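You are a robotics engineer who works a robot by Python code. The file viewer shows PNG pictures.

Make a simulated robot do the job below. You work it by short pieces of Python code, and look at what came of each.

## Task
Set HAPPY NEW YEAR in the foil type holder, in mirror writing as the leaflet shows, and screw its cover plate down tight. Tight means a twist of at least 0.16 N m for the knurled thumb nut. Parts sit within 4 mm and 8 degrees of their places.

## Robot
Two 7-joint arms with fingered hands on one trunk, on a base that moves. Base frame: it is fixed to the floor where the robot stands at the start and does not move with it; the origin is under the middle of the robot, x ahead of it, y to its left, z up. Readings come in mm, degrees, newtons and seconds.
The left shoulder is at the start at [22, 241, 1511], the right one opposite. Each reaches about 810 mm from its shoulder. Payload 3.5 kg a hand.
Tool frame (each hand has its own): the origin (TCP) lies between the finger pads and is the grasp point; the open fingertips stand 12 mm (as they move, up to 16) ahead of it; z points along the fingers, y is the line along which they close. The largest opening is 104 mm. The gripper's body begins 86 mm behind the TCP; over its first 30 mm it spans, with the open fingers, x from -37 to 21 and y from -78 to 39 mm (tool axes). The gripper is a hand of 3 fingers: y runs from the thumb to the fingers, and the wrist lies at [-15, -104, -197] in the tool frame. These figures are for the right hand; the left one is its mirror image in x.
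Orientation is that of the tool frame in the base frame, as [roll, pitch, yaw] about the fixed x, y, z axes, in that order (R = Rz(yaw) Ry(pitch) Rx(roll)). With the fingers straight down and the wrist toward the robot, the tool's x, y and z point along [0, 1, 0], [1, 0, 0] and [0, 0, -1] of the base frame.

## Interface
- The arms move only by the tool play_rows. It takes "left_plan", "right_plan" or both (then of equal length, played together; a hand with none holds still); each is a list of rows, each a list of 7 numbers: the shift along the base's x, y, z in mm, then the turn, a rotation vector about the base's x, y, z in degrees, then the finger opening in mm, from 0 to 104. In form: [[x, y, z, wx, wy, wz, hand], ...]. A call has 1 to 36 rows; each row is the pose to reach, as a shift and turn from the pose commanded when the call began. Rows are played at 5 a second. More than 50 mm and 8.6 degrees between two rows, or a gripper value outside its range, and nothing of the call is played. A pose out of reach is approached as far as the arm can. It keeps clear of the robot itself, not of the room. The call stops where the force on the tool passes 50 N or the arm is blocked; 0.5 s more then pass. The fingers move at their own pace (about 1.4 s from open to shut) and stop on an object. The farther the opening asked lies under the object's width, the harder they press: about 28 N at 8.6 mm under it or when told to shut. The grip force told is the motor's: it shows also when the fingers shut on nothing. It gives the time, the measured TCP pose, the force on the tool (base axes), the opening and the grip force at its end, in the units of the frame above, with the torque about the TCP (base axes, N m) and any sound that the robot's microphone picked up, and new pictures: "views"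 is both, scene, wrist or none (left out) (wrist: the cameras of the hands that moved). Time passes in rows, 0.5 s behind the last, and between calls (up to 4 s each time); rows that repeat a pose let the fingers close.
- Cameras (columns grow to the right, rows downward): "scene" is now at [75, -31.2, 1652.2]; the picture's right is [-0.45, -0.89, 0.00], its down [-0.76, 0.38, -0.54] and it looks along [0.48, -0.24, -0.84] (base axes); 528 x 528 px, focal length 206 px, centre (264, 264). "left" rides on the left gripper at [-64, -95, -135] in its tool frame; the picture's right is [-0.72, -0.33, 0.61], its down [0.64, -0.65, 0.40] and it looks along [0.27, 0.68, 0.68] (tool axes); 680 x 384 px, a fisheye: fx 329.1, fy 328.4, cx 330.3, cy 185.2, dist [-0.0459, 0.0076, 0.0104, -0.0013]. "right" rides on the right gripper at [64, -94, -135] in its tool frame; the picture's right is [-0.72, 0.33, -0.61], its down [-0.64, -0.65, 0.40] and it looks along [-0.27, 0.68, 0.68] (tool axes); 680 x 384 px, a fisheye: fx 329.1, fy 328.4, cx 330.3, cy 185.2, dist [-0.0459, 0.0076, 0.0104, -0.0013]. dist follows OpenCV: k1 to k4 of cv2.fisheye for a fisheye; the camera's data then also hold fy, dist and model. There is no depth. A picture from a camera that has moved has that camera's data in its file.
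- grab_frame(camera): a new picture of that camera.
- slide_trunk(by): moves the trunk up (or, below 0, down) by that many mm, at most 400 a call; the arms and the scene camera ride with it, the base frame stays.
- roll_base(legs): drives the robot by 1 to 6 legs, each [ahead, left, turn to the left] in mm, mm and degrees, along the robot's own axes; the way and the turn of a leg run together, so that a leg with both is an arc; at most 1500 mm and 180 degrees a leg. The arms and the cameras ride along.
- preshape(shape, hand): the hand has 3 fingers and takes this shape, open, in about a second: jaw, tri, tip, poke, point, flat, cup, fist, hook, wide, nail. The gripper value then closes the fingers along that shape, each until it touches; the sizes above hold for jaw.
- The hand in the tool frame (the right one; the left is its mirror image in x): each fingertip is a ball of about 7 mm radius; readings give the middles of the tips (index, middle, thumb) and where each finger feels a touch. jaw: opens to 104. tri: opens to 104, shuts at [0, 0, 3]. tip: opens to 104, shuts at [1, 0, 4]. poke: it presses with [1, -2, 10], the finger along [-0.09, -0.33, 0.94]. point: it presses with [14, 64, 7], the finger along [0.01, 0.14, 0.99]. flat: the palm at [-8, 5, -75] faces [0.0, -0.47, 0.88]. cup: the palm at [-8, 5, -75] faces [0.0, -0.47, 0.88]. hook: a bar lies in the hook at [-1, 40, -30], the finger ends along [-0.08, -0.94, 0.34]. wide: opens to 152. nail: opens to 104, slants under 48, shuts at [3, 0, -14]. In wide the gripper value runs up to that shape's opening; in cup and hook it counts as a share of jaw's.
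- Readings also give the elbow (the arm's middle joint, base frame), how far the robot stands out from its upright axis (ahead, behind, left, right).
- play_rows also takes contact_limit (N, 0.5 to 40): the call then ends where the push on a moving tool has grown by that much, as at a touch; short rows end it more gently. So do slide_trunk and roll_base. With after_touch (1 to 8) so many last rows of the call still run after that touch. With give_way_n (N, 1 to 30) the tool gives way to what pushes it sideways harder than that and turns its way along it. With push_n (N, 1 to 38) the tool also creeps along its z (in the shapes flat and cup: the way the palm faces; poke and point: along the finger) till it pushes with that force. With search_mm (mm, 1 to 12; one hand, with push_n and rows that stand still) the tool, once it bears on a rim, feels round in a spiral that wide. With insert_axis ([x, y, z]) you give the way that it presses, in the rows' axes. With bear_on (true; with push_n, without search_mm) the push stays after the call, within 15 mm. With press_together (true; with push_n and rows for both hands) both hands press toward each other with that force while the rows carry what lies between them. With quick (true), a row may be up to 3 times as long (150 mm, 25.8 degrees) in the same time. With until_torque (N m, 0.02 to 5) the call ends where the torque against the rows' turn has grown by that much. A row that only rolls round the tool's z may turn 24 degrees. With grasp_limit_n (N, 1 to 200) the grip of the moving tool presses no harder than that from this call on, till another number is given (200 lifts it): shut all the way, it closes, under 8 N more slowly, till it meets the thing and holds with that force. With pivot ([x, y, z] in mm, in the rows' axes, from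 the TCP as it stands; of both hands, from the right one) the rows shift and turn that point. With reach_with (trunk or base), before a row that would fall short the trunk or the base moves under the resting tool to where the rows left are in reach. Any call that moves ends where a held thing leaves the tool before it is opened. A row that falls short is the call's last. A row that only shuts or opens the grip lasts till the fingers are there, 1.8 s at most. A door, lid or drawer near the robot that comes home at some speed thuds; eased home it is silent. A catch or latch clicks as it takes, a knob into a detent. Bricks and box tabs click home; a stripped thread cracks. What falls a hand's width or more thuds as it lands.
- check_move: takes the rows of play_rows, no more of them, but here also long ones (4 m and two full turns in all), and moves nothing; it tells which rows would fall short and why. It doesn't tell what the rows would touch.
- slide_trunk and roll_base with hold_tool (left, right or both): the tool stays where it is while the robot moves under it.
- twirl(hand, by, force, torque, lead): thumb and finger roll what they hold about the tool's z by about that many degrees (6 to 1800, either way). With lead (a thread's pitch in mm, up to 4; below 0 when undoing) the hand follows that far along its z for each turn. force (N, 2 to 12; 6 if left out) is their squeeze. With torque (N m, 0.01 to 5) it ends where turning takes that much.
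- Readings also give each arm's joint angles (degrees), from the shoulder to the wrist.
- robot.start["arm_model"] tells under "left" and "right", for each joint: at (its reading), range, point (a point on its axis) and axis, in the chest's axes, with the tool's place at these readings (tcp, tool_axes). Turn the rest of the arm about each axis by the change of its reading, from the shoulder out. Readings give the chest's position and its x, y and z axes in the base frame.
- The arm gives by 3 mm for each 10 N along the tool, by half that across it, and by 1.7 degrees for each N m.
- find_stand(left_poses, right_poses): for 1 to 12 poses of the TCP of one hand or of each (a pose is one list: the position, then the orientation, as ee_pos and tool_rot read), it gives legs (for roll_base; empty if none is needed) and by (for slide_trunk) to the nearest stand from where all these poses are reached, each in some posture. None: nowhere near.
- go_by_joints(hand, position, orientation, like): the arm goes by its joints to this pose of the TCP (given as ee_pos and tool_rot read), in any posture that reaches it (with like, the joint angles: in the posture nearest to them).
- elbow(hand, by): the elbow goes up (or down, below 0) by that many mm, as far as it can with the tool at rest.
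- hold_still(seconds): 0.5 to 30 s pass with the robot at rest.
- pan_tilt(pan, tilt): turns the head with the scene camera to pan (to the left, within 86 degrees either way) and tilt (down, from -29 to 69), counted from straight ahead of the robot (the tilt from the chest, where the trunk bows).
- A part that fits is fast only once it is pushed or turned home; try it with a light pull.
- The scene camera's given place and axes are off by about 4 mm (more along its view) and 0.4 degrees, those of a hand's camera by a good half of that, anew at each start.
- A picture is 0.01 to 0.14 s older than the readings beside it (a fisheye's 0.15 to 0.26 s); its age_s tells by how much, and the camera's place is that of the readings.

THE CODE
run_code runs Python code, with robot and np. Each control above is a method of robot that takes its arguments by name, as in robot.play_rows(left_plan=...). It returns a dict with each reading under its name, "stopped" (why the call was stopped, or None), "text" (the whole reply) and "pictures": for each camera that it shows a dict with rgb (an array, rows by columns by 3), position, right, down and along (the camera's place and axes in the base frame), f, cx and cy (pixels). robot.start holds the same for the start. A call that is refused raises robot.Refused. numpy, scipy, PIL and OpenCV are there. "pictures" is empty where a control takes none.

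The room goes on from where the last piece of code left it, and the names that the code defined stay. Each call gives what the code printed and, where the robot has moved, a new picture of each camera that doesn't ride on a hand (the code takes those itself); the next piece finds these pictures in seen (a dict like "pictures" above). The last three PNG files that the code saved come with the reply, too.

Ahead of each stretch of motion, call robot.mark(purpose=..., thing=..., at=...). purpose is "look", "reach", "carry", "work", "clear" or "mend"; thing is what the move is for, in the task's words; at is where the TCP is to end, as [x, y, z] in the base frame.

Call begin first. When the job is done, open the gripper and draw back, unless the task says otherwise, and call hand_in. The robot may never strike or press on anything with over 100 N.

Request:
begin()

```text
The code runs in /workdir/runs/start0.
time: 0.0
left_ee_pos: [282.6, -21.2, 1040.5]
left_tool_rot: [180.0, 0.0, 90.0]
left_contact_force: [-0.3, -0.4, 0.0]
left_ft_torque: [0.01, 0.0, 0.03]
left_grip_width: 103.5
left_grasp_force: 0.2
left_shape: jaw
left_fingertips: [[-6.0, 59.0, 2.6], [11.2, 59.3, 3.5], [-0.2, -59.7, 1.9]]
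left_joint angles: [4.5, 5.6, -63.5, 104.9, -26.7, -84.9, 62.8]
left_elbow: [57.7, 246.2, 1210.6]
right_ee_pos: [288.9, -373.6, 1005.8]
right_tool_rot: [179.9, 0.1, 90.1]
right_contact_force: [-0.2, -0.9, -0.4]
right_ft_torque: [0.0, 0.02, 0.05]
right_grip_width: 103.7
right_grasp_force: 0.0
right_shape: jaw
right_fingertips: [[5.7, 58.3, 2.7], [-10.9, 58.7, 4.4], [0.1, -58.9, 1.3]]
right_joint angles: [-31.0, 35.8, 3.0, 110.4, 23.8, -41.0, 14.4]
right_elbow: [-77.8, -416.5, 1288.9]
trunk travel left (down, up): [-605.0, 149.0]
robot x, y, heading: [-2.8, -0.7, 0.2]
stands out: [365.0, 240.0, 310.0, 486.0]
chest position: [1.8, 0.4, 1511.0]
chest axes: [[1.0, 0.0, -0.0051], [0.0, 1.0, 0.0], [0.0051, 0.0, 1.0]]
head pan, tilt: [-26.5, 57.6]
at 0 s; pictures: scene
```

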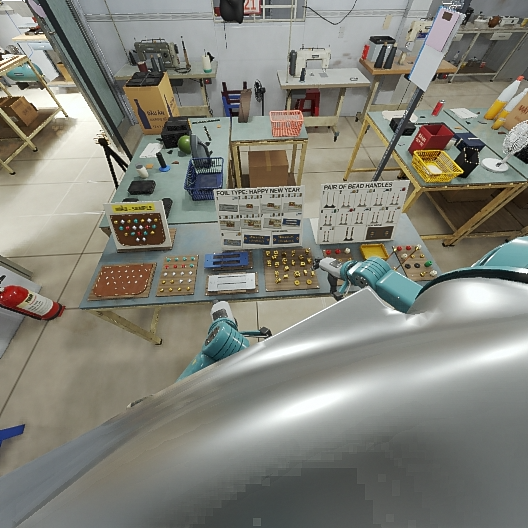

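```python
from PIL import Image
import cv2
print(robot.start.keys())
print(robot.start['arm_model'])
def save(pic,name,scale=1,crop=None):
    im=pic['rgb'] if isinstance(pic,dict) else pic
    if crop: im=im[crop[1]:crop[3],crop[0]:crop[2]]
    im=cv2.resize(im,None,fx=scale,fy=scale,interpolation=cv2.INTER_CUBIC)
    Image.fromarray(im).save(name)
S0=robot.start['pictures']['scene']
print({k:v for k,v in S0.items() if k!='rgb'})
save(S0,'s.png',6,(180,170,350,310))
L=robot.grab_frame(camera='left'); print(L.keys()); 
R=robot.grab_frame(camera='right')
L0=L['pictures']['left'];R0=R['pictures']['right']
print({k:v for k,v in L0.items() if k!='rgb'})
save(L0,'l.png',2);save(R0,'r.png',2)
```

```text
dict_keys(['stopped', 'text', 'time', 'left_ee_pos', 'left_tool_rot', 'left_contact_force', 'left_ft_torque', 'left_grip_width', 'left_grasp_force', 'left_shape', 'left_fingertips', 'left_joint angles', 'left_elbow', 'right_ee_pos', 'right_tool_rot', 'right_contact_force', 'right_ft_torque', 'right_grip_width', 'right_grasp_force', 'right_shape', 'right_fingertips', 'right_joint angles', 'right_elbow', 'trunk travel left (down, up)', 'robot x, y, heading', 'stands out', 'chest position', 'chest axes', 'head pan, tilt', 'pictures', 'arm_model'])
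{'left': {'at': [4.5, 5.61, -63.5, 104.9, -26.73, -84.87, 62.79], 'range': [[-66.0, 170.0], [-23.0, 147.0], [-147.0, 147.0], [2.0, 144.0], [-164.0, 164.0], [-115.0, 115.0], [-172.0, 172.0]], 'point': [[20.0, 173.5, 0.0], [20.0, 240.5, 0.0], [27.1, 249.4, -89.8], [56.5, 244.4, -300.7], [99.1, 161.6, -310.4], [178.0, -6.1, -271.6], [211.3, -6.1, -315.4]], 'axis': [[0.0, -1.0, 0.0], [0.9969, 0.0, 0.0785], [-0.0781, -0.0977, 0.9921], [-0.8887, -0.4441, -0.1137], [-0.4164, 0.8858, -0.2048], [-0.7075, -0.4572, -0.5389], [-0.6059, 0.0, 0.7955]], 'slides': [False, False, False, False, False, False, False], 'tcp': [283.4, -21.2, -468.4], 'tool_axes': [[0.0, 1.0, 0.0], [1.0, 0.0, 0.0052], [0.0052, 0.0, -1.0]]}, 'right': {'at': [-31.01, 35.78, 3.0, 110.36, 23.8, -40.99, 14.36], 'range': [[-66.0, 170.0], [-23.0, 147.0], [-147.0, 147.0], [2.0, 144.0], [-164.0, 164.0], [-115.0, 115.0], [-172.0, 172.0]], 'point': [[20.0, -173.5, 0.0], [20.0, -240.5, 0.0], [-17.8, -293.4, -62.9], [-81.0, -418.1, -223.7], [2.2, -419.7, -266.6], [184.4, -388.7, -307.4], [217.7, -388.7, -351.2]], 'axis': [[0.0, -1.0, 0.0], [-0.8571, 0.0, 0.5152], [-0.418, -0.5846, -0.6953], [0.2559, -0.8102, 0.5274], [0.9626, 0.1635, -0.2159], [0.1984, -0.9684, 0.1509], [0.6057, 0.0, -0.7957]], 'slides': [False, False, False, False, False, False, False], 'tcp': [289.8, -373.6, -504.2], 'tool_axes': [[-0.001, 1.0, -0.0007], [1.0, 0.001, 0.0048], [0.0048, -0.0007, -1.0]]}}
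{'position': array([  75. ,  -31.2, 1652.2]), 'right': array([-0.4463, -0.8949,  0.    ]), 'down': array([-0.7555,  0.3768, -0.5359]), 'along': array([ 0.4795, -0.2392, -0.8443]), 'f': 206.5, 'cx': 264.0, 'cy': 264.0, 'age_s': 0.029}
dict_keys(['stopped', 'text', 'taken', 'pictures'])
{'position': array([ 188.2,  -85.1, 1176.2]), 'right': array([-0.3255, -0.7195, -0.6135]), 'down': array([-0.6526,  0.6405, -0.405 ]), 'along': array([ 0.6842,  0.2684, -0.678 ]), 'f': 329.1, 'cx': 330.3, 'cy': 185.2, 'fy': 328.4, 'dist': array([-0.0459,  0.0076,  0.0104, -0.0013]), 'model': 'fisheye', 'age_s': 0.221}
at 0 s; pictures: s.png, l.png, r.png
```

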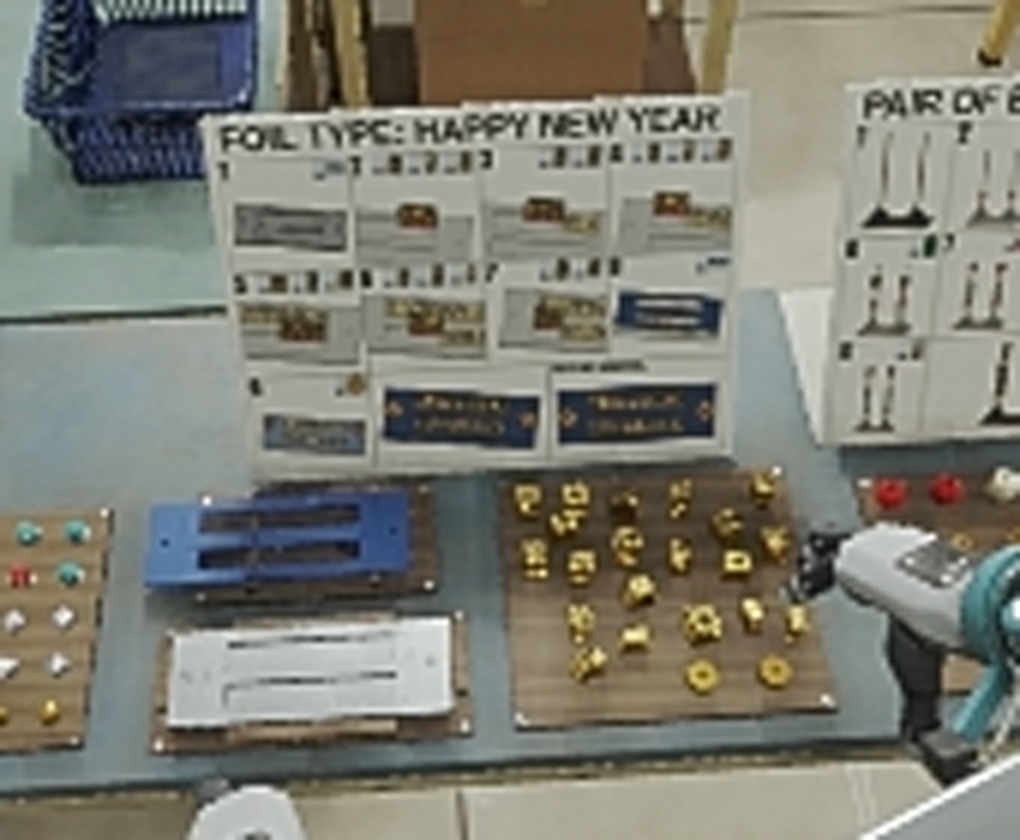

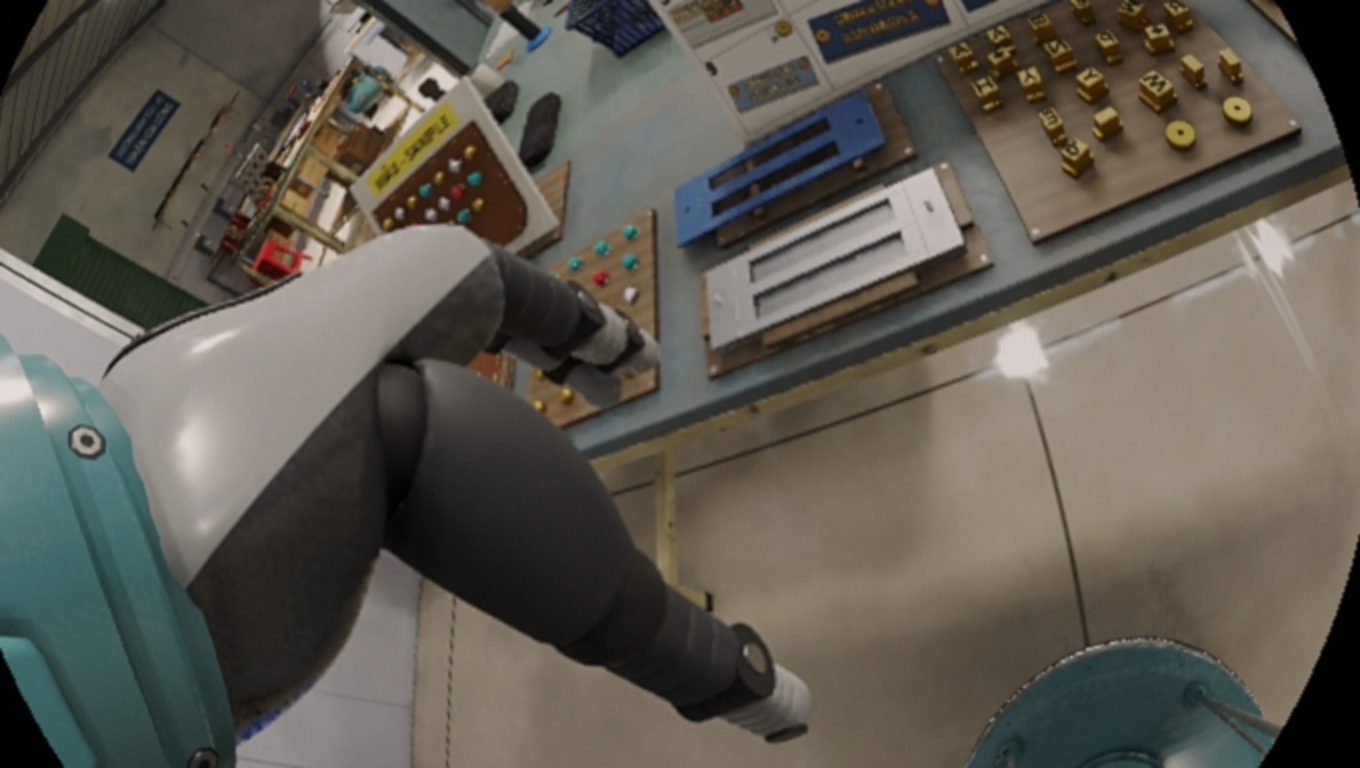

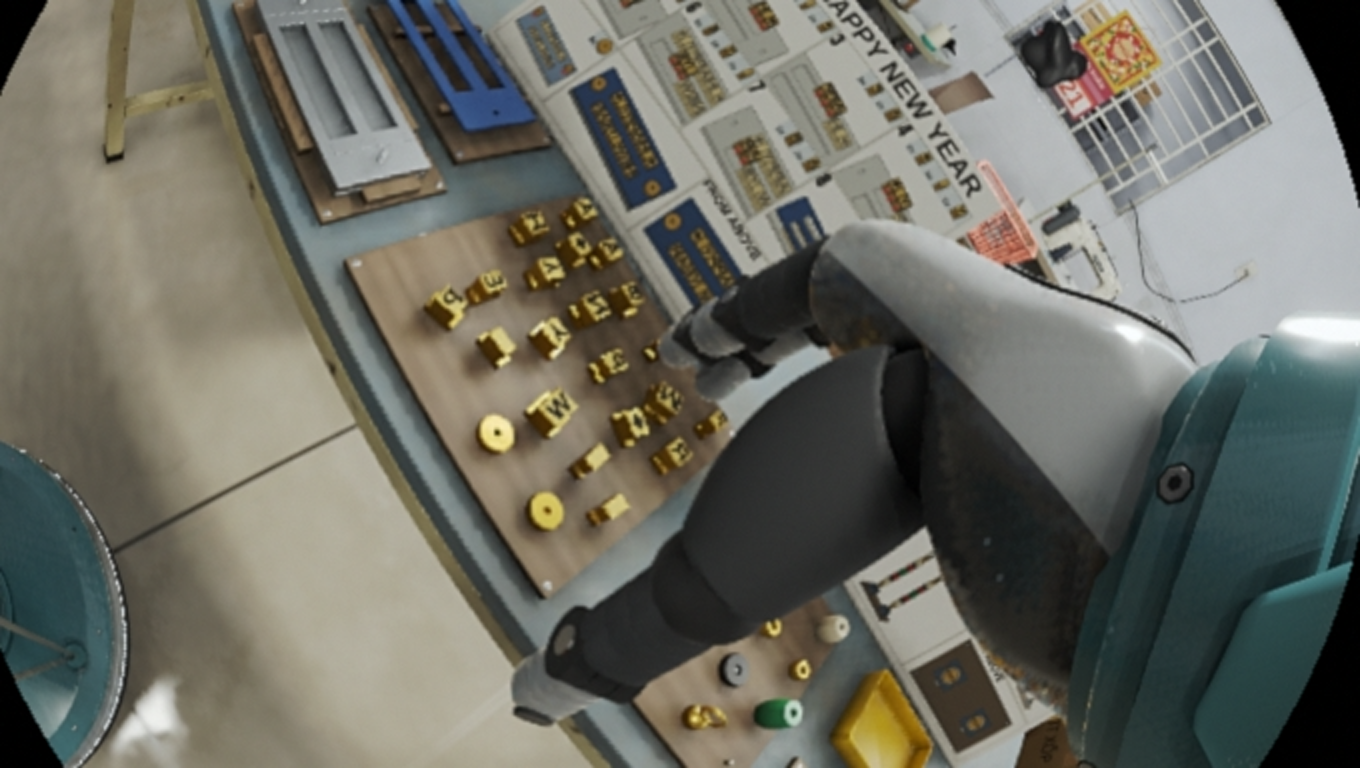

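```python
from scipy.spatial.transform import Rotation as Rot
np.set_printoptions(precision=2,suppress=True,linewidth=160)
def proj(pic,P):
    P=np.asarray(P,float); d=P-pic['position']
    x=d@pic['right'];y=d@pic['down'];z=d@pic['along']
    if pic.get('model')=='fisheye':
        r=np.hypot(x,y)+1e-12; th=np.arctan2(r,z); k=pic['dist']
        td=th*(1+k[0]*th**2+k[1]*th**4+k[2]*th**6+k[3]*th**8)
        return np.stack([pic['cx']+pic['f']*td*x/r,pic['cy']+pic['fy']*td*y/r],-1)
    return np.stack([pic['cx']+pic['f']*x/z,pic['cy']+pic['f']*y/z],-1)
def ray(pic,uv):
    u,v=uv
    if pic.get('model')=='fisheye':
        a=(u-pic['cx'])/pic['f'];b=(v-pic['cy'])/pic['fy'];td=np.hypot(a,b)+1e-12;k=pic['dist'];th=td
        for _ in range(30): th=td/(1+k[0]*th**2+k[1]*th**4+k[2]*th**6+k[3]*th**8)
        d=np.array([np.sin(th)*a/td,np.sin(th)*b/td,np.cos(th)])
    else:
        d=np.array([(u-pic['cx'])/pic['f'],(v-pic['cy'])/pic['f'],1])
    w=d[0]*pic['right']+d[1]*pic['down']+d[2]*pic['along']
    return w/np.linalg.norm(w)
def onz(pic,uv,z):
    d=ray(pic,uv);return pic['position']+d*(z-pic['position'][2])/d[2]
def tri(obs):
    A=np.zeros((3,3));b=np.zeros(3)
    for pic,uv in obs:
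        d=ray(pic,uv);M=np.eye(3)-np.outer(d,d);A+=M;b+=M@pic['position']
    P=np.linalg.solve(A,b)
    return P,[np.round(proj(p,P)-np.array(uv),1) for p,uv in obs]
def h(u,v,s=2,o=(0,0)): return ((u+.5)/s-.5+o[0],(v+.5)/s-.5+o[1])
s6=lambda u,v:h(u,v,6,(180,170))
print('tray FL',tri([(L0,h(1035,233)),(R0,h(357,264)),(S0,s6(522,718))]))
print('tray FR',tri([(L0,h(1293,125)),(R0,h(547,587)),(S0,s6(828,700))]))
print('nut1',tri([(L0,h(1181,133)),(R0,h(497,432)),(S0,s6(702,675))]))
print('nut2',tri([(L0,h(1237,109)),(R0,h(546,510)),(S0,s6(774,671))]))
print('holder base FR',tri([(L0,h(985,261)),(R0,h(326,216)),(S0,s6(465,725))]))
print('cover hole R',tri([(L0,h(860,121)),(R0,h(497,113)),(S0,s6(394,529))]))
print('stud R',tri([(L0,h(928,204)),(R0,h(384,151)),(S0,s6(432,661))]))
save(L0,'l.png',4,(320,0,680,200));save(R0,'r.png',4,(230,0,520,200))
```

```text
tray FL (array([ 437.82, -228.12,  784.85]), [array([-1. ,  0.9]), array([ 0.3, -0.5]), array([ 0.5, -0. ])])
tray FR (array([ 340.49, -442.66,  794.21]), [array([-1.3, -0.4]), array([-0.3, -1.1]), array([0.7, 0.4])])
nut1 (array([ 400.37, -365.48,  801.87]), [array([-1.3,  0.4]), array([-0.4, -0.9]), array([0.7, 0.1])])
nut2 (array([ 377.96, -415.9 ,  803.48]), [array([-0.9,  0.2]), array([-0.4, -1.2]), array([0.7, 0.1])])
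holder base FR (array([ 452.7 , -186.59,  781.01]), [array([-1.3,  0.8]), array([ 0.8, -0.4]), array([0.5, 0.2])])
cover hole R (array([ 633.54, -208.27,  800.81]), [array([-0.4,  1.4]), array([ 0.2, -0.6]), array([ 0.5, -0.3])])
stud R (array([ 502.71, -183.32,  810.54]), [array([-0.9,  1. ]), array([-0.9,  0. ]), array([ 0.5, -0.4])])
at 0 s; pictures: l.png, r.png
```

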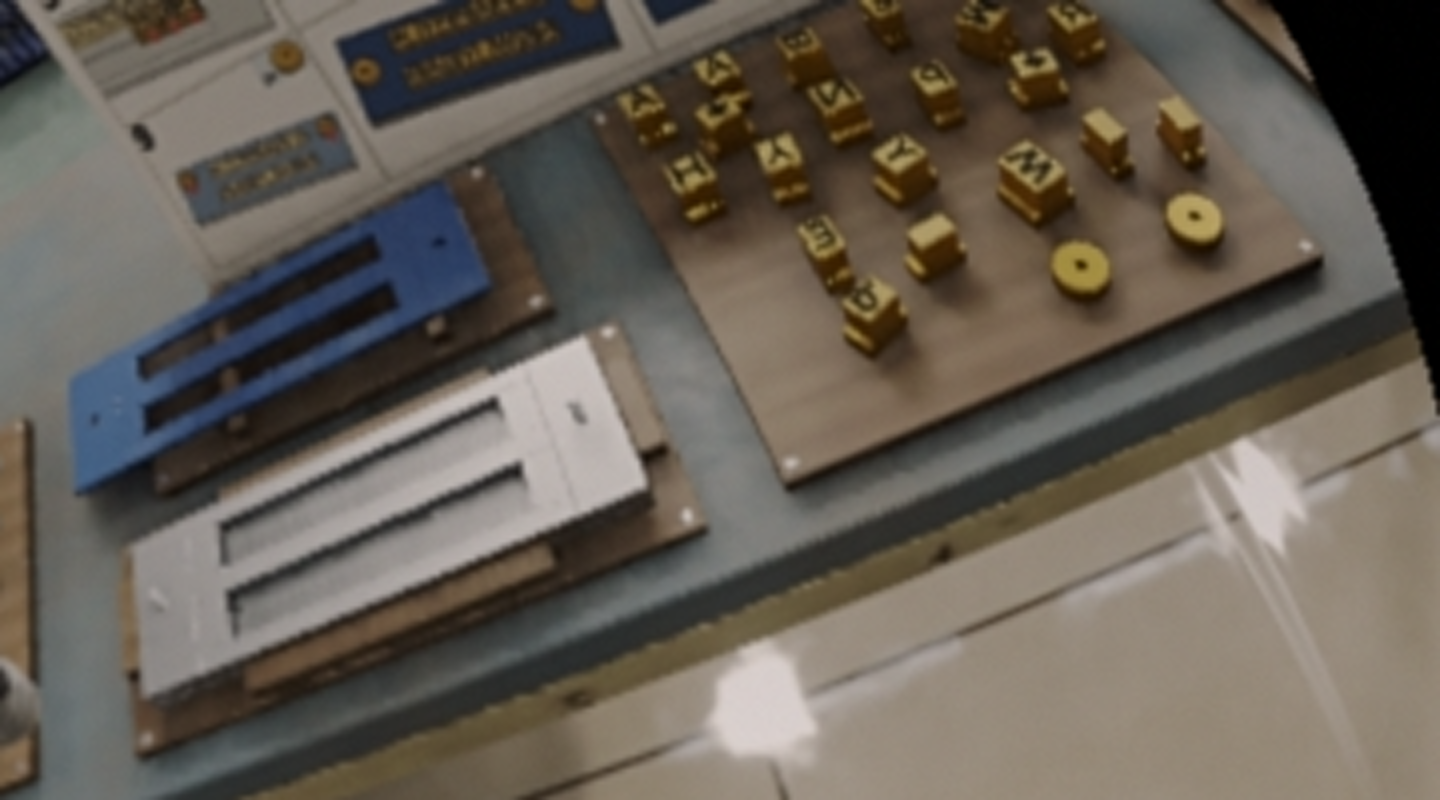

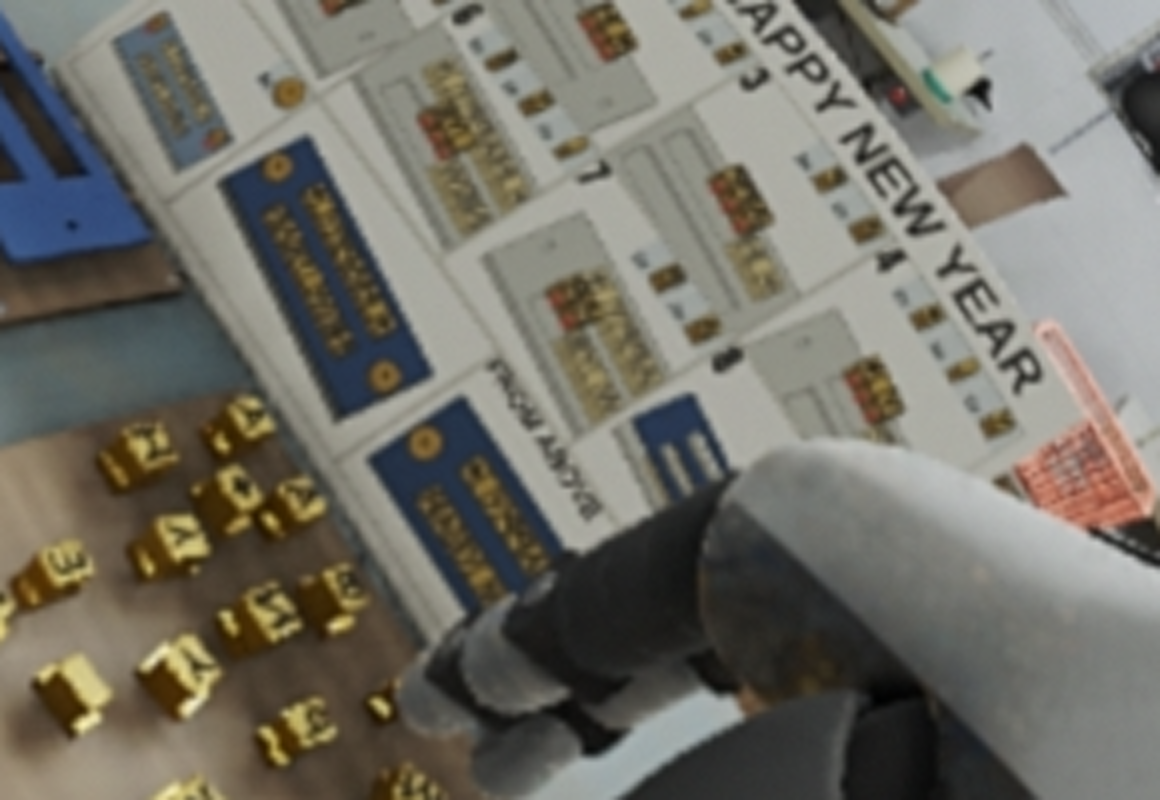

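```python
def warp(pic,O,ex,ey,w,hh,res,interp=cv2.INTER_CUBIC):
    # O = top-left corner, ex = picture right, ey = picture down (unit), res px per mm
    xs=(np.arange(int(w*res))+.5)/res; ys=(np.arange(int(hh*res))+.5)/res
    P=np.asarray(O,float)+xs[None,:,None]*np.asarray(ex)+ys[:,None,None]*np.asarray(ey)
    uv=proj(pic,P).astype(np.float32)
    return cv2.remap(pic['rgb'],uv[...,0],uv[...,1],interp)
def avg(cam,n=6):
    ps=[robot.grab_frame(camera=cam)['pictures'][cam] for _ in range(n)]
    p=dict(ps[-1]); p['rgb']=np.clip(np.mean([q['rgb'].astype(float) for q in ps],0)+.5,0,255).astype(np.uint8); return p
L0=avg('left');R0=avg('right')
a=np.radians(-24.4); V=np.array([np.cos(a),np.sin(a),0]);U=np.array([np.sin(a),-np.cos(a),0]);Z=np.array([0,0,1.])
B=lambda u,v,z:u*U+v*V+z*Z
i1=warp(L0,B(10,750,815),U,-V,280,280,3);i2=warp(R0,B(10,750,815),U,-V,280,280,3)
save(np.hstack([i1,i2]),'a.png')
i1=warp(L0,B(-300,730,800),U,-V,330,280,2.5);i2=warp(R0,B(-300,730,800),U,-V,330,280,2.5)
save(np.hstack([i1,i2]),'b.png')
print('leaf BL',tri([(L0,h(215,278,4,(320,0))),(R0,h(55,68,4,(230,0))),(S0,s6(254,478))]))
print('leaf TR',tri([(R0,h(1070,440,4,(230,0))),(S0,s6(745,93))]))
print('leaf nutL',tri([(L0,h(366,72,4,(320,0))),(R0,h(278,166,4,(230,0))),(S0,s6(394,410))]))
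print('leaf nut9',tri([(L0,h(287,55,4,(320,0))),(R0,h(289,92,4,(230,0))),(S0,s6(355,384))]))
print('leaf 4',tri([(R0,h(885,263,4,(230,0))),(S0,s6(616,153))]))
print('leaf 3',tri([(R0,h(752,78,4,(230,0))),(S0,s6(487,159))]))
print('leaf nut above',tri([(R0,h(425,443,4,(230,0))),(S0,s6(568,417))]))
```

```text
leaf BL (array([ 745.55, -125.08,  785.89]), [array([-0.4,  2.8]), array([ 1.7, -1.1]), array([ 0.8, -0.2])])
leaf TR (array([ 748.24, -582.24, 1021.35]), [array([-1.1, -0.8]), array([ 0.5, -0.2])])
leaf nutL (array([ 719.05, -249.7 ,  839.34]), [array([-0.5,  1.5]), array([ 0.4, -0.7]), array([ 0.6, -0.2])])
leaf nut9 (array([ 742.75, -227.31,  860.31]), [array([-0.6,  2.1]), array([ 0.6, -1. ]), array([ 0.8, -0.3])])
leaf 4 (array([ 750.55, -465.14, 1002.94]), [array([-0.3, -0.1]), array([ 0.1, -0.1])])
leaf 3 (array([ 785.41, -368.99, 1006.75]), [array([-0.3, -0.1]), array([ 0.1, -0.1])])
leaf nut above (array([ 662.13, -383.76,  818.02]), [array([-0.2, -0. ]), array([ 0.1, -0. ])])
at 0 s; pictures: a.png, b.png
```

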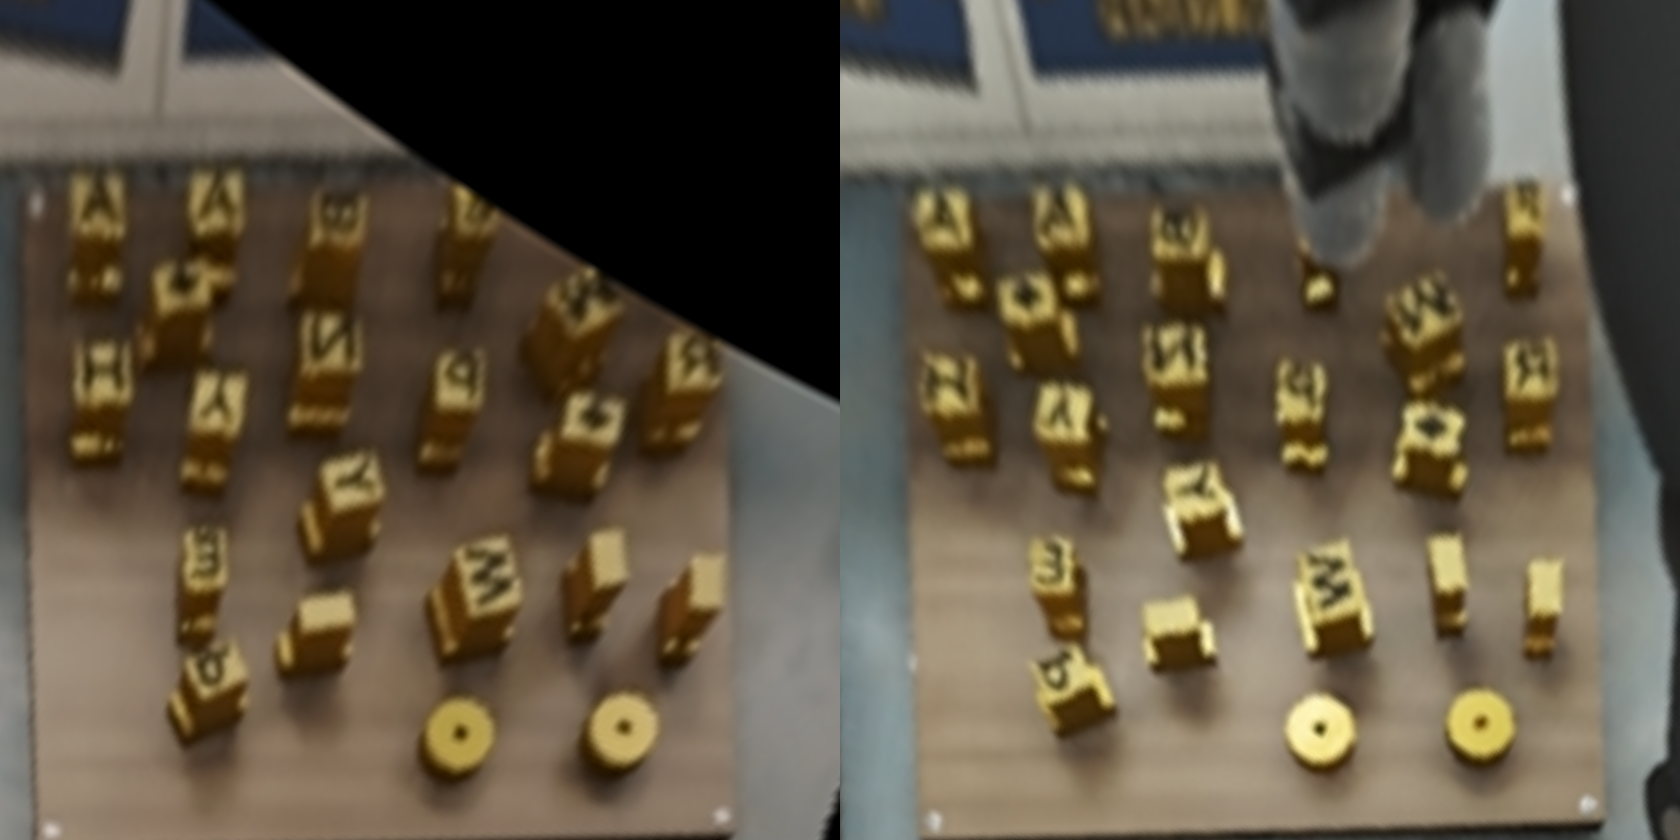

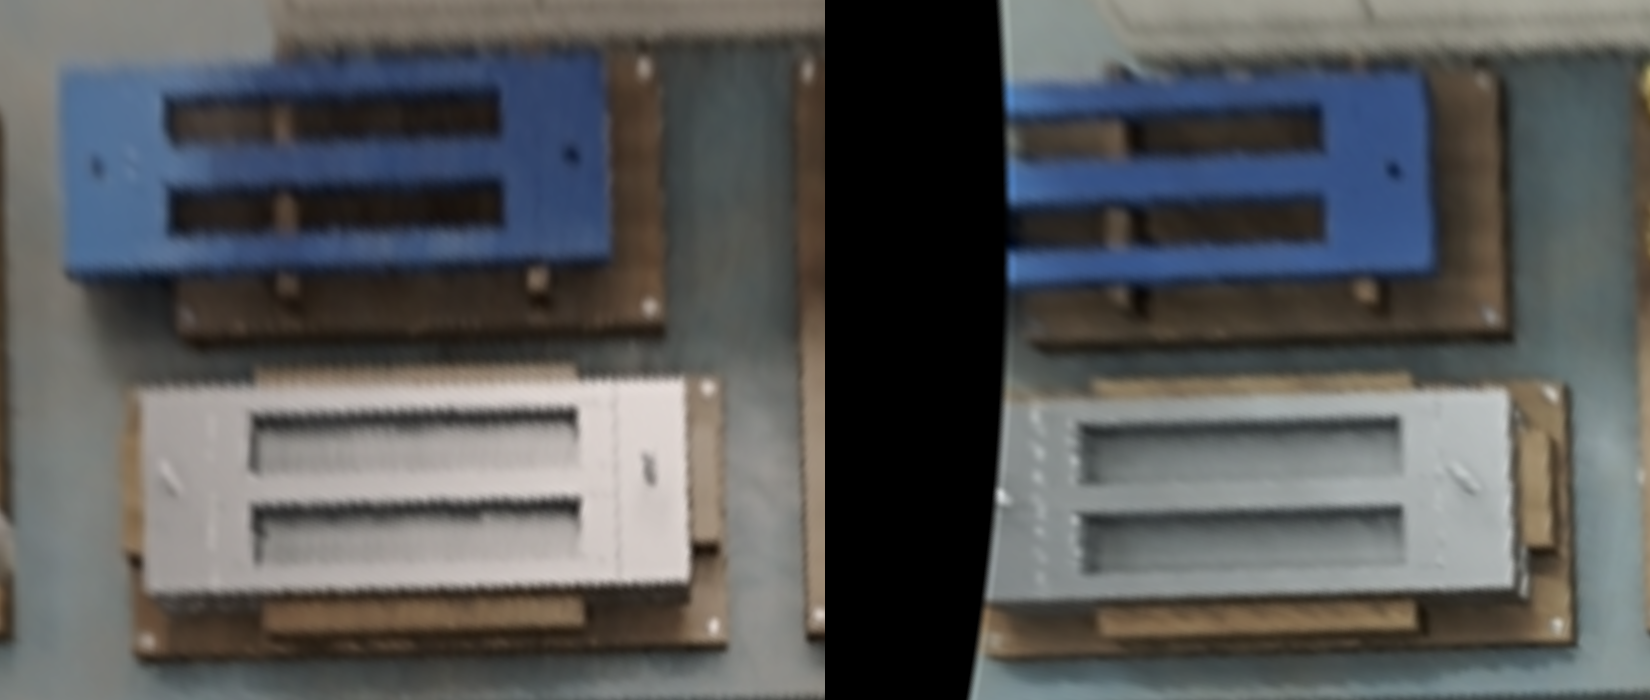

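```python
a=np.radians(-23.3); V=np.array([np.cos(a),np.sin(a),0]);U=np.array([np.sin(a),-np.cos(a),0])
toB=lambda P:np.array([np.dot(P,U),np.dot(P,V),P[2]])
for n,P in dict(BL=(745.55,-125.08,785.89),TR=(748.24,-582.24,1021.35),nutL=(719.05,-249.7,839.34),n9=(742.75,-227.31,860.31),f4=(750.55,-465.14,1002.94),f3=(785.41,-368.99,1006.75),na=(662.13,-383.76,818.02),FL=(437.82,-228.12,784.85),FR=(340.49,-442.66,794.21),stud=(502.71,-183.32,810.54),hole=(633.54,-208.27,800.81)).items(): print(n,toB(np.array(P)))
t=np.arctan2(1005-786,872-733); up=np.cos(t)*V+np.sin(t)*Z; print(np.degrees(t))
O=B(-200,733,786)+up*330
i2=warp(R0,O,U,-up,470,340,3);i1=warp(L0,O,U,-up,470,340,3)
save(i2,'a.png');save(i1,'b.png')
```

```text
BL [-180.02  734.22  785.89]
TR [ 238.79  917.52 1021.35]
nutL [-55.08 759.18 839.34]
n9 [-85.02 772.09 860.31]
f4 [ 130.33  873.32 1002.94]
f3 [  28.23  867.31 1006.75]
na [ 90.56 759.93 818.02]
FL [ 36.34 492.35 784.85]
FR [271.88 487.81 794.21]
stud [-30.48 534.22 810.54]
hole [-59.31 664.25 800.81]
57.596573235818504
at 0 s; pictures: a.png, b.png
```

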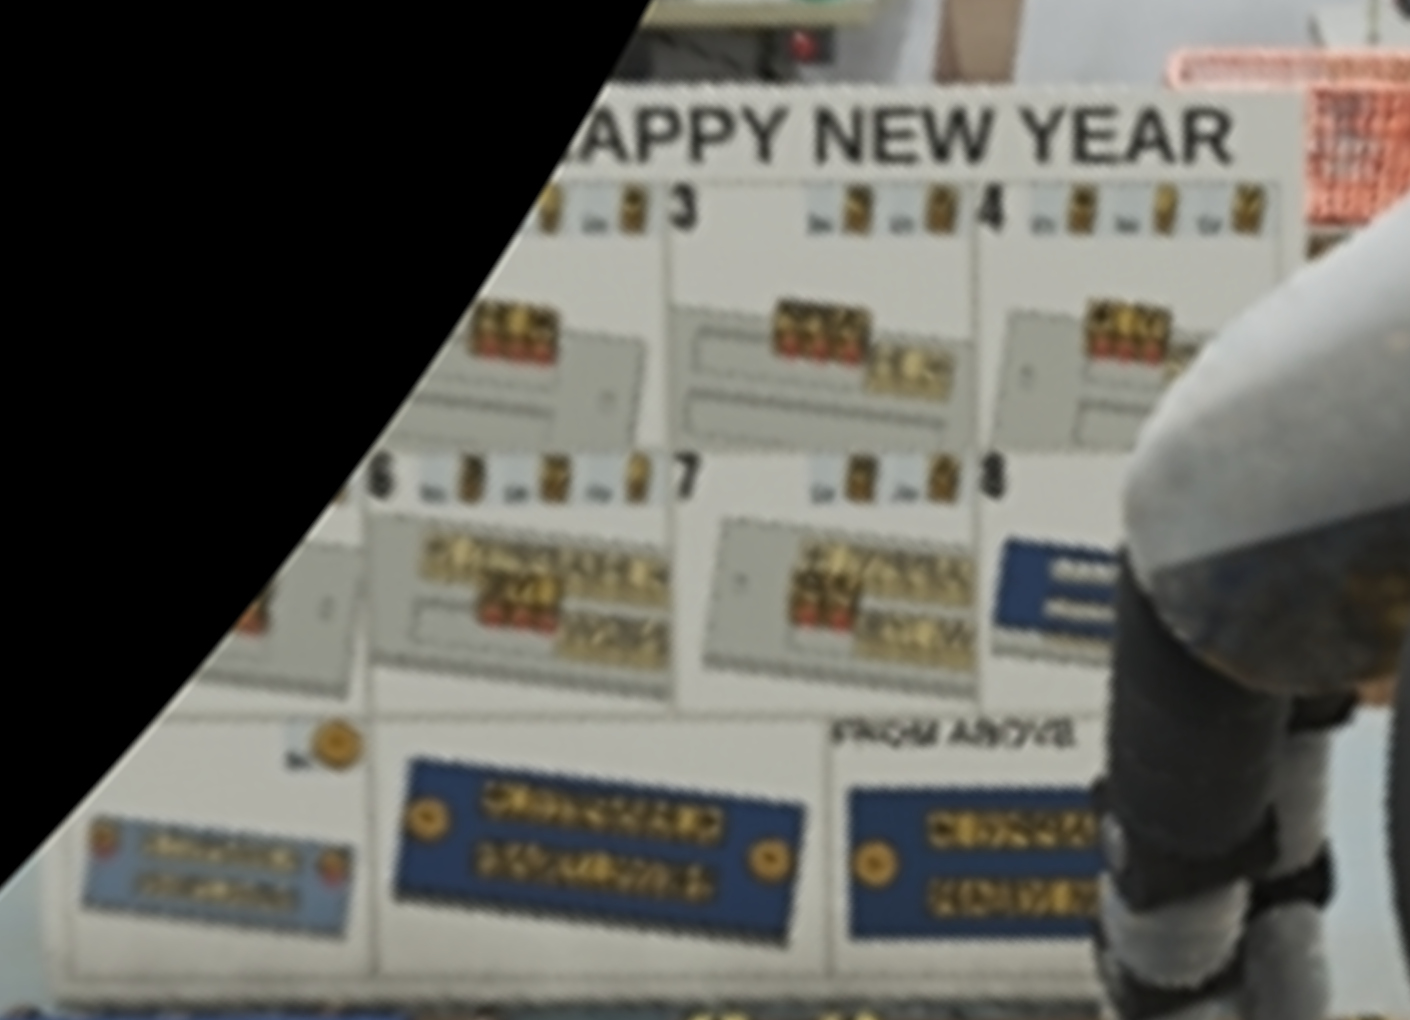

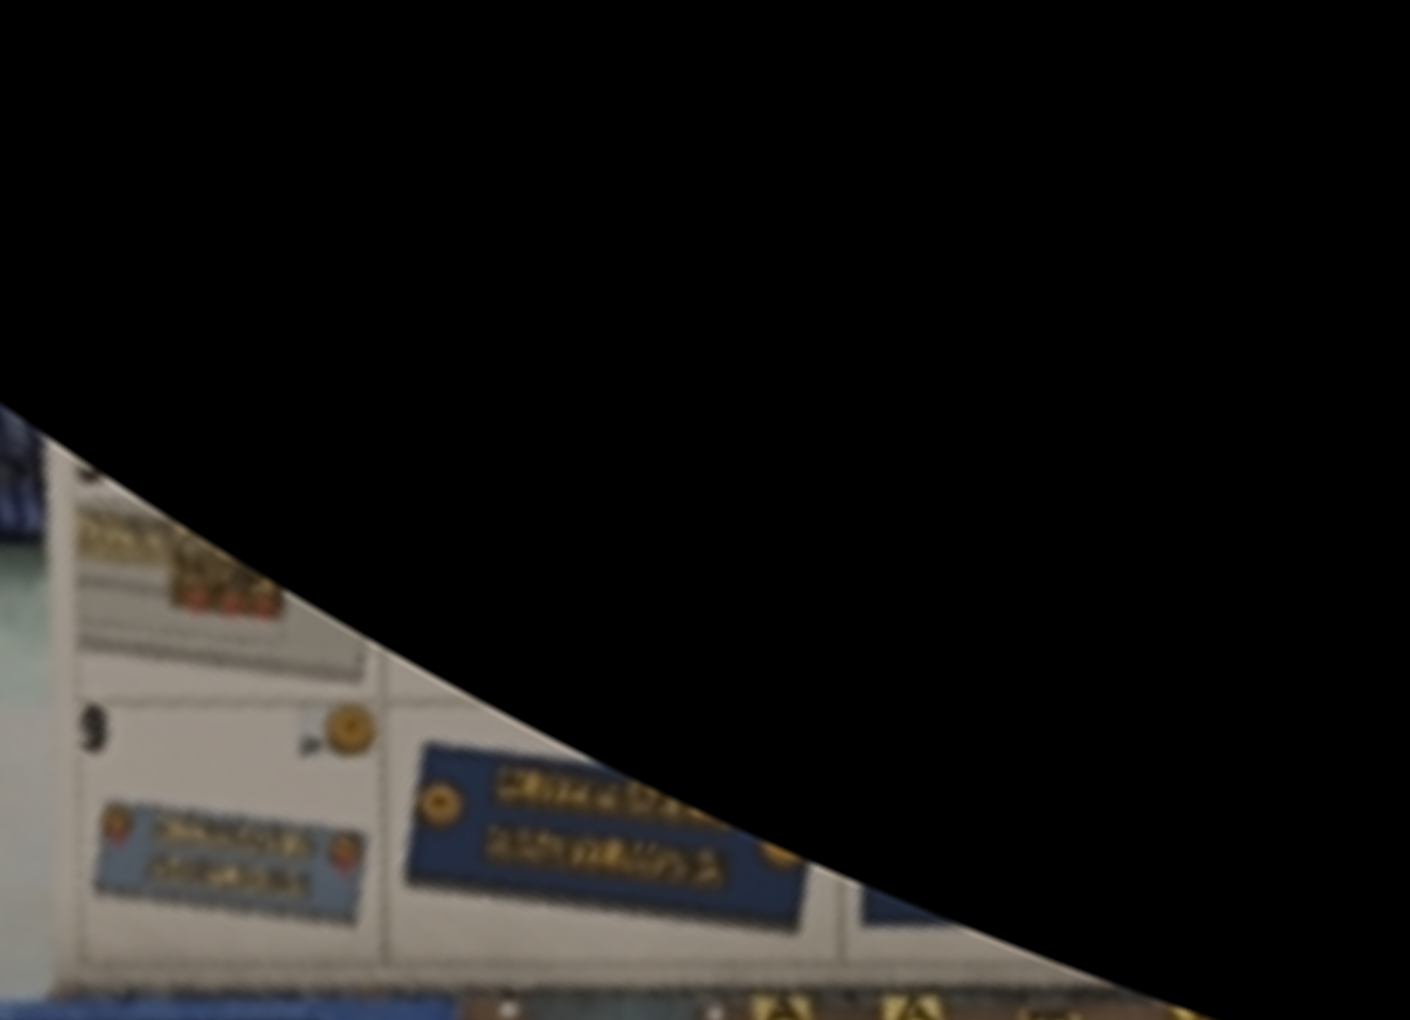

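```python
def pose(u,v,z,yaw): return list(B(u,v,z))+[180,0,90-23.3+yaw]
rp=[pose(50,680,805,0),pose(250,680,805,0),pose(250,560,805,0),pose(80,540,805,90),pose(120,670,805,90),pose(-190,560,810,0),pose(-190,520,810,0),pose(-60,520,810,0),pose(-150,665,805,0),pose(-225,535,815,0)]
r=robot.find_stand(right_poses=rp);print(r['text'])
r=robot.find_stand(right_poses=rp+[pose(150,600,805,-90)]);print(r['text'])
for z in (0,100,200,300):
    print(z,[onz(R0,h(*p),z).round() for p in [(125,620),(70,500),(100,740)]],[onz(L0,h(*p),z).round() for p in [(1150,640),(975,750),(1270,720)]])
print('edge',[toB(onz(L0,h(*p),780)) for p in [(580,450),(1000,295),(1335,150)]],[toB(onz(R0,h(*p),780)) for p in [(210,30),(380,390),(520,625)]])
print('leg', toB(tri([(L0,h(668,590)),(R0,h(115,100))])[0]), toB(onz(R0,h(115,158),0)), toB(onz(S0,(158,343),0)))
```

```text
legs: []
by: -500.0
legs: []
by: -500.0
0 [array([ 141., -147.,    0.]), array([225.,  50.,   0.]), array([ -54., -215.,    0.])] [array([ 166., -171.,    0.]), array([189., 178.,   0.]), array([ -93., -268.,    0.])]
100 [array([ 145., -161.,  100.]), array([222.,  18., 100.]), array([ -32., -223.,  100.])] [array([ 168., -163.,  100.]), array([189., 155., 100.]), array([ -69., -252.,  100.])]
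200 [array([ 150., -175.,  200.]), array([219., -14., 200.]), array([ -10., -232.,  200.])] [array([ 170., -156.,  200.]), array([189., 133., 200.]), array([ -45., -237.,  200.])]
300 [array([ 154., -190.,  300.]), array([216., -45., 300.]), array([  11., -240.,  300.])] [array([ 172., -149.,  300.]), array([189., 111., 300.]), array([ -21., -221.,  300.])]
edge [array([-395.45,  462.27,  780.  ]), array([ -3.79, 459.04, 780.  ]), array([301.29, 462.21, 780.  ])] [array([-217.8 ,  454.16,  780.  ]), array([119.85, 467.29, 780.  ]), array([284.26, 464.16, 780.  ])]
leg [-687.67  455.85  260.39] [-778.97  474.01    0.  ] [-789.17  461.07    0.  ]
at 0 s; pictures: scene
```

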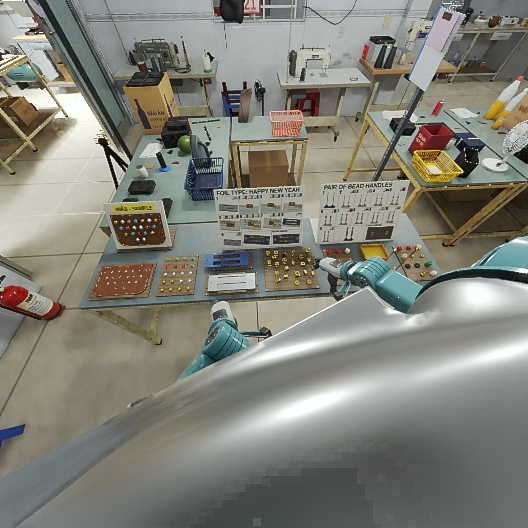

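```python
from scipy.optimize import least_squares
AM=robot.start['arm_model']
def fk(hand,q):
    m=AM[hand];Rm=np.eye(3);t=np.zeros(3);pts=[]
    for i in range(7):
        ax=np.array(m['axis'][i]);p=np.array(m['point'][i]);pts.append(Rm@p+t)
        Ri=Rot.from_rotvec(ax/np.linalg.norm(ax)*np.radians(q[i]-m['at'][i])).as_matrix()
        t=Rm@(p-Ri@p)+t;Rm=Rm@Ri
    return Rm@np.array(m['tcp'])+t, Rm@np.array(m['tool_axes']).T, pts
def ik(hand,P,Rm,q0=None,w=0.02):
    m=AM[hand];rg=np.array(m['range']);q0=np.array(m['at'] if q0 is None else q0);mid=rg.mean(1);hw=(rg[:,1]-rg[:,0])/2
    def f(q):
        p,r,_=fk(hand,q);return np.r_[p-P,Rot.from_matrix(r@Rm.T).as_rotvec()*200,3*((q-mid)/hw)**3]
    s=least_squares(f,q0,bounds=(rg[:,0],rg[:,1]));return s.x,np.linalg.norm(s.fun[:6]),np.min(hw-abs(s.x-mid))
Rt=lambda yaw:Rot.from_euler('xyz',[180,0,90+yaw],degrees=True).as_matrix()
T=[(60,680,805,0),(245,620,805,0),(250,560,805,0),(80,530,805,110),(70,655,805,90),(205,610,805,90),(-190,560,810,0),(-190,520,880,0),(-60,520,810,0),(-150,665,805,0),(-225,535,815,0),(-30,535,815,0),(215,520,800,0)]
for (u0,v0,zc) in [(-60,160,1280),(-110,160,1280),(-110,160,1230),(-160,160,1260),(-110,110,1230)]:
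    out=[]
    for u,v,z,y in T:
        q,e,mg=ik('right',np.array([v-v0,-(u-u0),z-zc]),Rt(y));out.append((round(e),round(mg),round(q[3]),round(q[5])))
    print((u0,v0,zc),out)
```

```text
(-60, 160, 1280) [(0, 43, 75, -59), (0, 51, 93, -48), (0, 39, 105, -48), (0, 48, 78, -67), (0, 39, 41, -65), (0, 45, 55, -70), (0, 10, 62, -76), (0, 14, 83, -93), (0, 32, 98, -81), (0, 7, 38, -56), (0, 4, 58, -77), (0, 35, 100, -80), (0, 32, 112, -53)]
(-110, 160, 1280) [(0, 49, 78, -56), (0, 55, 89, -42), (0, 43, 101, -40), (0, 46, 77, -69), (0, 38, 40, -69), (0, 41, 47, -74), (0, 20, 76, -78), (0, 20, 95, -95), (0, 37, 105, -78), (0, 20, 55, -61), (0, 15, 73, -81), (0, 38, 106, -77), (0, 34, 110, -45)]
(-110, 160, 1230) [(0, 52, 87, -63), (0, 46, 98, -47), (0, 34, 110, -45), (0, 45, 86, -70), (0, 45, 54, -70), (0, 40, 60, -75), (0, 22, 85, -86), (0, 21, 101, -94), (0, 28, 113, -87), (0, 23, 66, -70), (0, 16, 82, -89), (0, 29, 115, -86), (0, 25, 119, -50)]
(-160, 160, 1260) [(0, 57, 83, -55), (0, 57, 87, -38), (0, 45, 99, -33), (0, 43, 79, -72), (0, 40, 42, -73), (0, 36, 41, -79), (0, 30, 89, -82), (0, 20, 107, -95), (0, 31, 113, -79), (0, 30, 70, -66), (0, 24, 88, -86), (0, 30, 114, -77), (0, 35, 109, -37)]
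(-110, 110, 1230) [(0, 48, 72, -57), (0, 59, 85, -47), (0, 45, 99, -46), (0, 41, 71, -74), (3, 11, 13, -75), (0, 30, 32, -81), (0, 20, 74, -78), (0, 23, 92, -89), (0, 31, 104, -84), (0, 17, 47, -59), (0, 15, 72, -81), (0, 34, 105, -81), (0, 34, 110, -50)]
at 0 s; pictures: none, as the robot has not moved
```

```python
LAST=dict(robot.start)
def upd(r):
    global LAST
    if 'right_ee_pos' in r: LAST=r
    return r
def cur(hand): return np.array(LAST[hand+'_ee_pos'],float),Rot.from_euler('xyz',LAST[hand+'_tool_rot'],degrees=True)
def brief(r,hand='right'):
    p,rr=cur(hand)
    print('t',r.get('time'),'stop',r['stopped'],'| B',toB(p),'rot',r[hand+'_tool_rot'],'F',r[hand+'_contact_force'],'T',r[hand+'_ft_torque'],'w',r[hand+'_grip_width'],'g',r[hand+'_grasp_force'])
def line(p0,r0,g0,p1,r1,g1,n):
    rv=(r1*r0.inv()).as_rotvec(degrees=True);rows=[]
    for i in range(1,n+1):
        s=i/n;s=s*s*(3-2*s)
        rows.append([*(np.array(p1)-p0)*s,*(rv*s),g0+(g1-g0)*s])
    return [[float(x) for x in r] for r in rows]
RY=lambda yaw:Rot.from_euler('xyz',[180,0,90+yaw],degrees=True)
for hand,P,y in (('right',(400,-260,960),0),('left',(350,300,960),-30)):
    print(ik(hand,np.array(P)-[0,0,1251],Rt(y)),ik(hand,np.array(P)-[0,0,1511],Rt(y)))
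pl,rl=cur('left');pr,rr=cur('right')
lp=line(pl,rl,104,(350,300,960),RY(-30),30,12);rp=line(pr,rr,104,(400,-260,960),RY(0),30,12)
print(robot.check_move(left_plan=lp,right_plan=rp)['text'])
robot.mark(purpose='reach',thing='type on the tray',at=[400,-260,960])
r=upd(robot.play_rows(left_plan=lp,right_plan=rp));print(r['text'])
r=upd(robot.slide_trunk(by=-260,hold_tool='both'));print(r['text'])
L1=avg('left',1);R1=avg('right',1);save(L1,'l.png',1.5);save(R1,'r.png',1.5)
```

```text
(array([ 54.25,  67.09, -70.74, 131.09,  36.82, -72.07,  68.03]), np.float64(0.04419042411670257), np.float64(12.910381367540111)) (array([  9.76,  39.17, -46.48,  90.41,   4.5 , -44.15,  54.43]), np.float64(0.0010963165693175692), np.float64(53.59382693127549))
(array([ 23.58,  85.33, -42.61, 131.29,  60.61, -43.61,  22.26]), np.float64(0.04483876163240172), np.float64(12.714989025801316)) (array([  8.95,  54.35, -52.04,  90.59,  40.77, -21.08,   8.34]), np.float64(0.00028301390723287843), np.float64(53.406004656183896))
every row is in reach
left fingertips at the last pose, as now bent (base frame): [[398.0, 266.0, 958.0], [407.0, 280.0, 957.0], [299.0, 330.0, 959.0]]
right fingertips at the last pose, as now bent (base frame): [[458.0, -254.0, 956.0], [459.0, -271.0, 955.0], [341.0, -260.0, 958.0]]
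time: 3.1
left_ee_pos: [349.9, 301.1, 961.7]
left_tool_rot: [179.6, 0.2, 60.2]
left_contact_force: [0.3, 0.5, -0.4]
left_ft_torque: [0.0, -0.02, -0.03]
left_grip_width: 28.2
left_grasp_force: 0.0
left_shape: jaw
left_fingertips: [[-6.4, 19.6, 3.8], [10.5, 21.5, 3.7], [-0.9, -20.0, 2.7]]
left_joint angles: [20.0, 58.5, -68.7, 91.2, 28.3, -16.3, 29.2]
left_elbow: [90.9, 482.3, 1344.0]
right_ee_pos: [400.5, -259.3, 960.1]
right_tool_rot: [179.9, 0.1, 90.1]
right_contact_force: [0.1, 0.3, 0.2]
right_ft_torque: [0.02, 0.0, -0.04]
right_grip_width: 27.2
right_grasp_force: 0.1
right_shape: jaw
right_fingertips: [[5.6, 18.8, 4.1], [-11.1, 21.1, 3.6], [-0.4, -20.0, 2.9]]
right_joint angles: [-4.3, 16.6, -11.5, 90.8, 6.0, -46.9, 15.5]
right_elbow: [28.2, -319.3, 1219.2]
left joints allow a turn about the tool's z of: [10.0, -220.0]
right joints allow a turn about the tool's z of: [30.0, -120.0]
trunk travel left (down, up): [-605.0, 149.0]
robot x, y, heading: [-2.8, -0.7, 0.2]
stands out: [459.0, 240.0, 554.0, 384.0]
chest position: [1.8, 0.5, 1510.9]
chest axes: [[1.0, 0.0, -0.0051], [0.0, 1.0, 0.0], [0.0051, 0.0, 1.0]]
head pan, tilt: [-26.5, 57.6]
time: 7.4
left_ee_pos: [350.0, 300.7, 962.7]
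left_tool_rot: [179.8, 0.1, 60.2]
left_contact_force: [0.6, 0.0, 0.5]
left_ft_torque: [-0.03, 0.0, 0.0]
left_grip_width: 29.3
left_grasp_force: 0.1
left_shape: jaw
left_fingertips: [[-6.2, 21.2, 4.5], [10.6, 22.0, 4.2], [0.0, -23.2, 3.8]]
left_joint angles: [39.8, 93.1, -58.6, 137.7, 55.4, -37.6, 29.2]
left_elbow: [69.6, 543.8, 1255.1]
right_ee_pos: [400.7, -259.2, 960.5]
right_tool_rot: [179.8, 0.1, 90.0]
right_contact_force: [0.9, 0.3, -0.2]
right_ft_torque: [0.01, 0.04, 0.01]
right_grip_width: 28.3
right_grasp_force: 0.0
right_shape: jaw
right_fingertips: [[6.0, 21.8, 4.0], [-11.0, 22.5, 3.9], [-0.2, -22.2, 2.9]]
right_joint angles: [9.1, 24.0, -3.2, 138.1, 18.3, -100.9, 20.0]
right_elbow: [98.5, -363.5, 978.7]
trunk travel left (down, up): [-345.0, 409.0]
robot x, y, heading: [-2.8, -0.7, 0.2]
stands out: [460.0, 240.0, 609.0, 427.0]
chest position: [33.6, -0.9, 1251.8]
chest axes: [[0.9957, 0.0, -0.093], [0.0, 1.0, 0.0], [0.093, 0.0, 0.9957]]
head pan, tilt: [-26.5, 57.6]
at 7 s; pictures: scene, l.png, r.png
```

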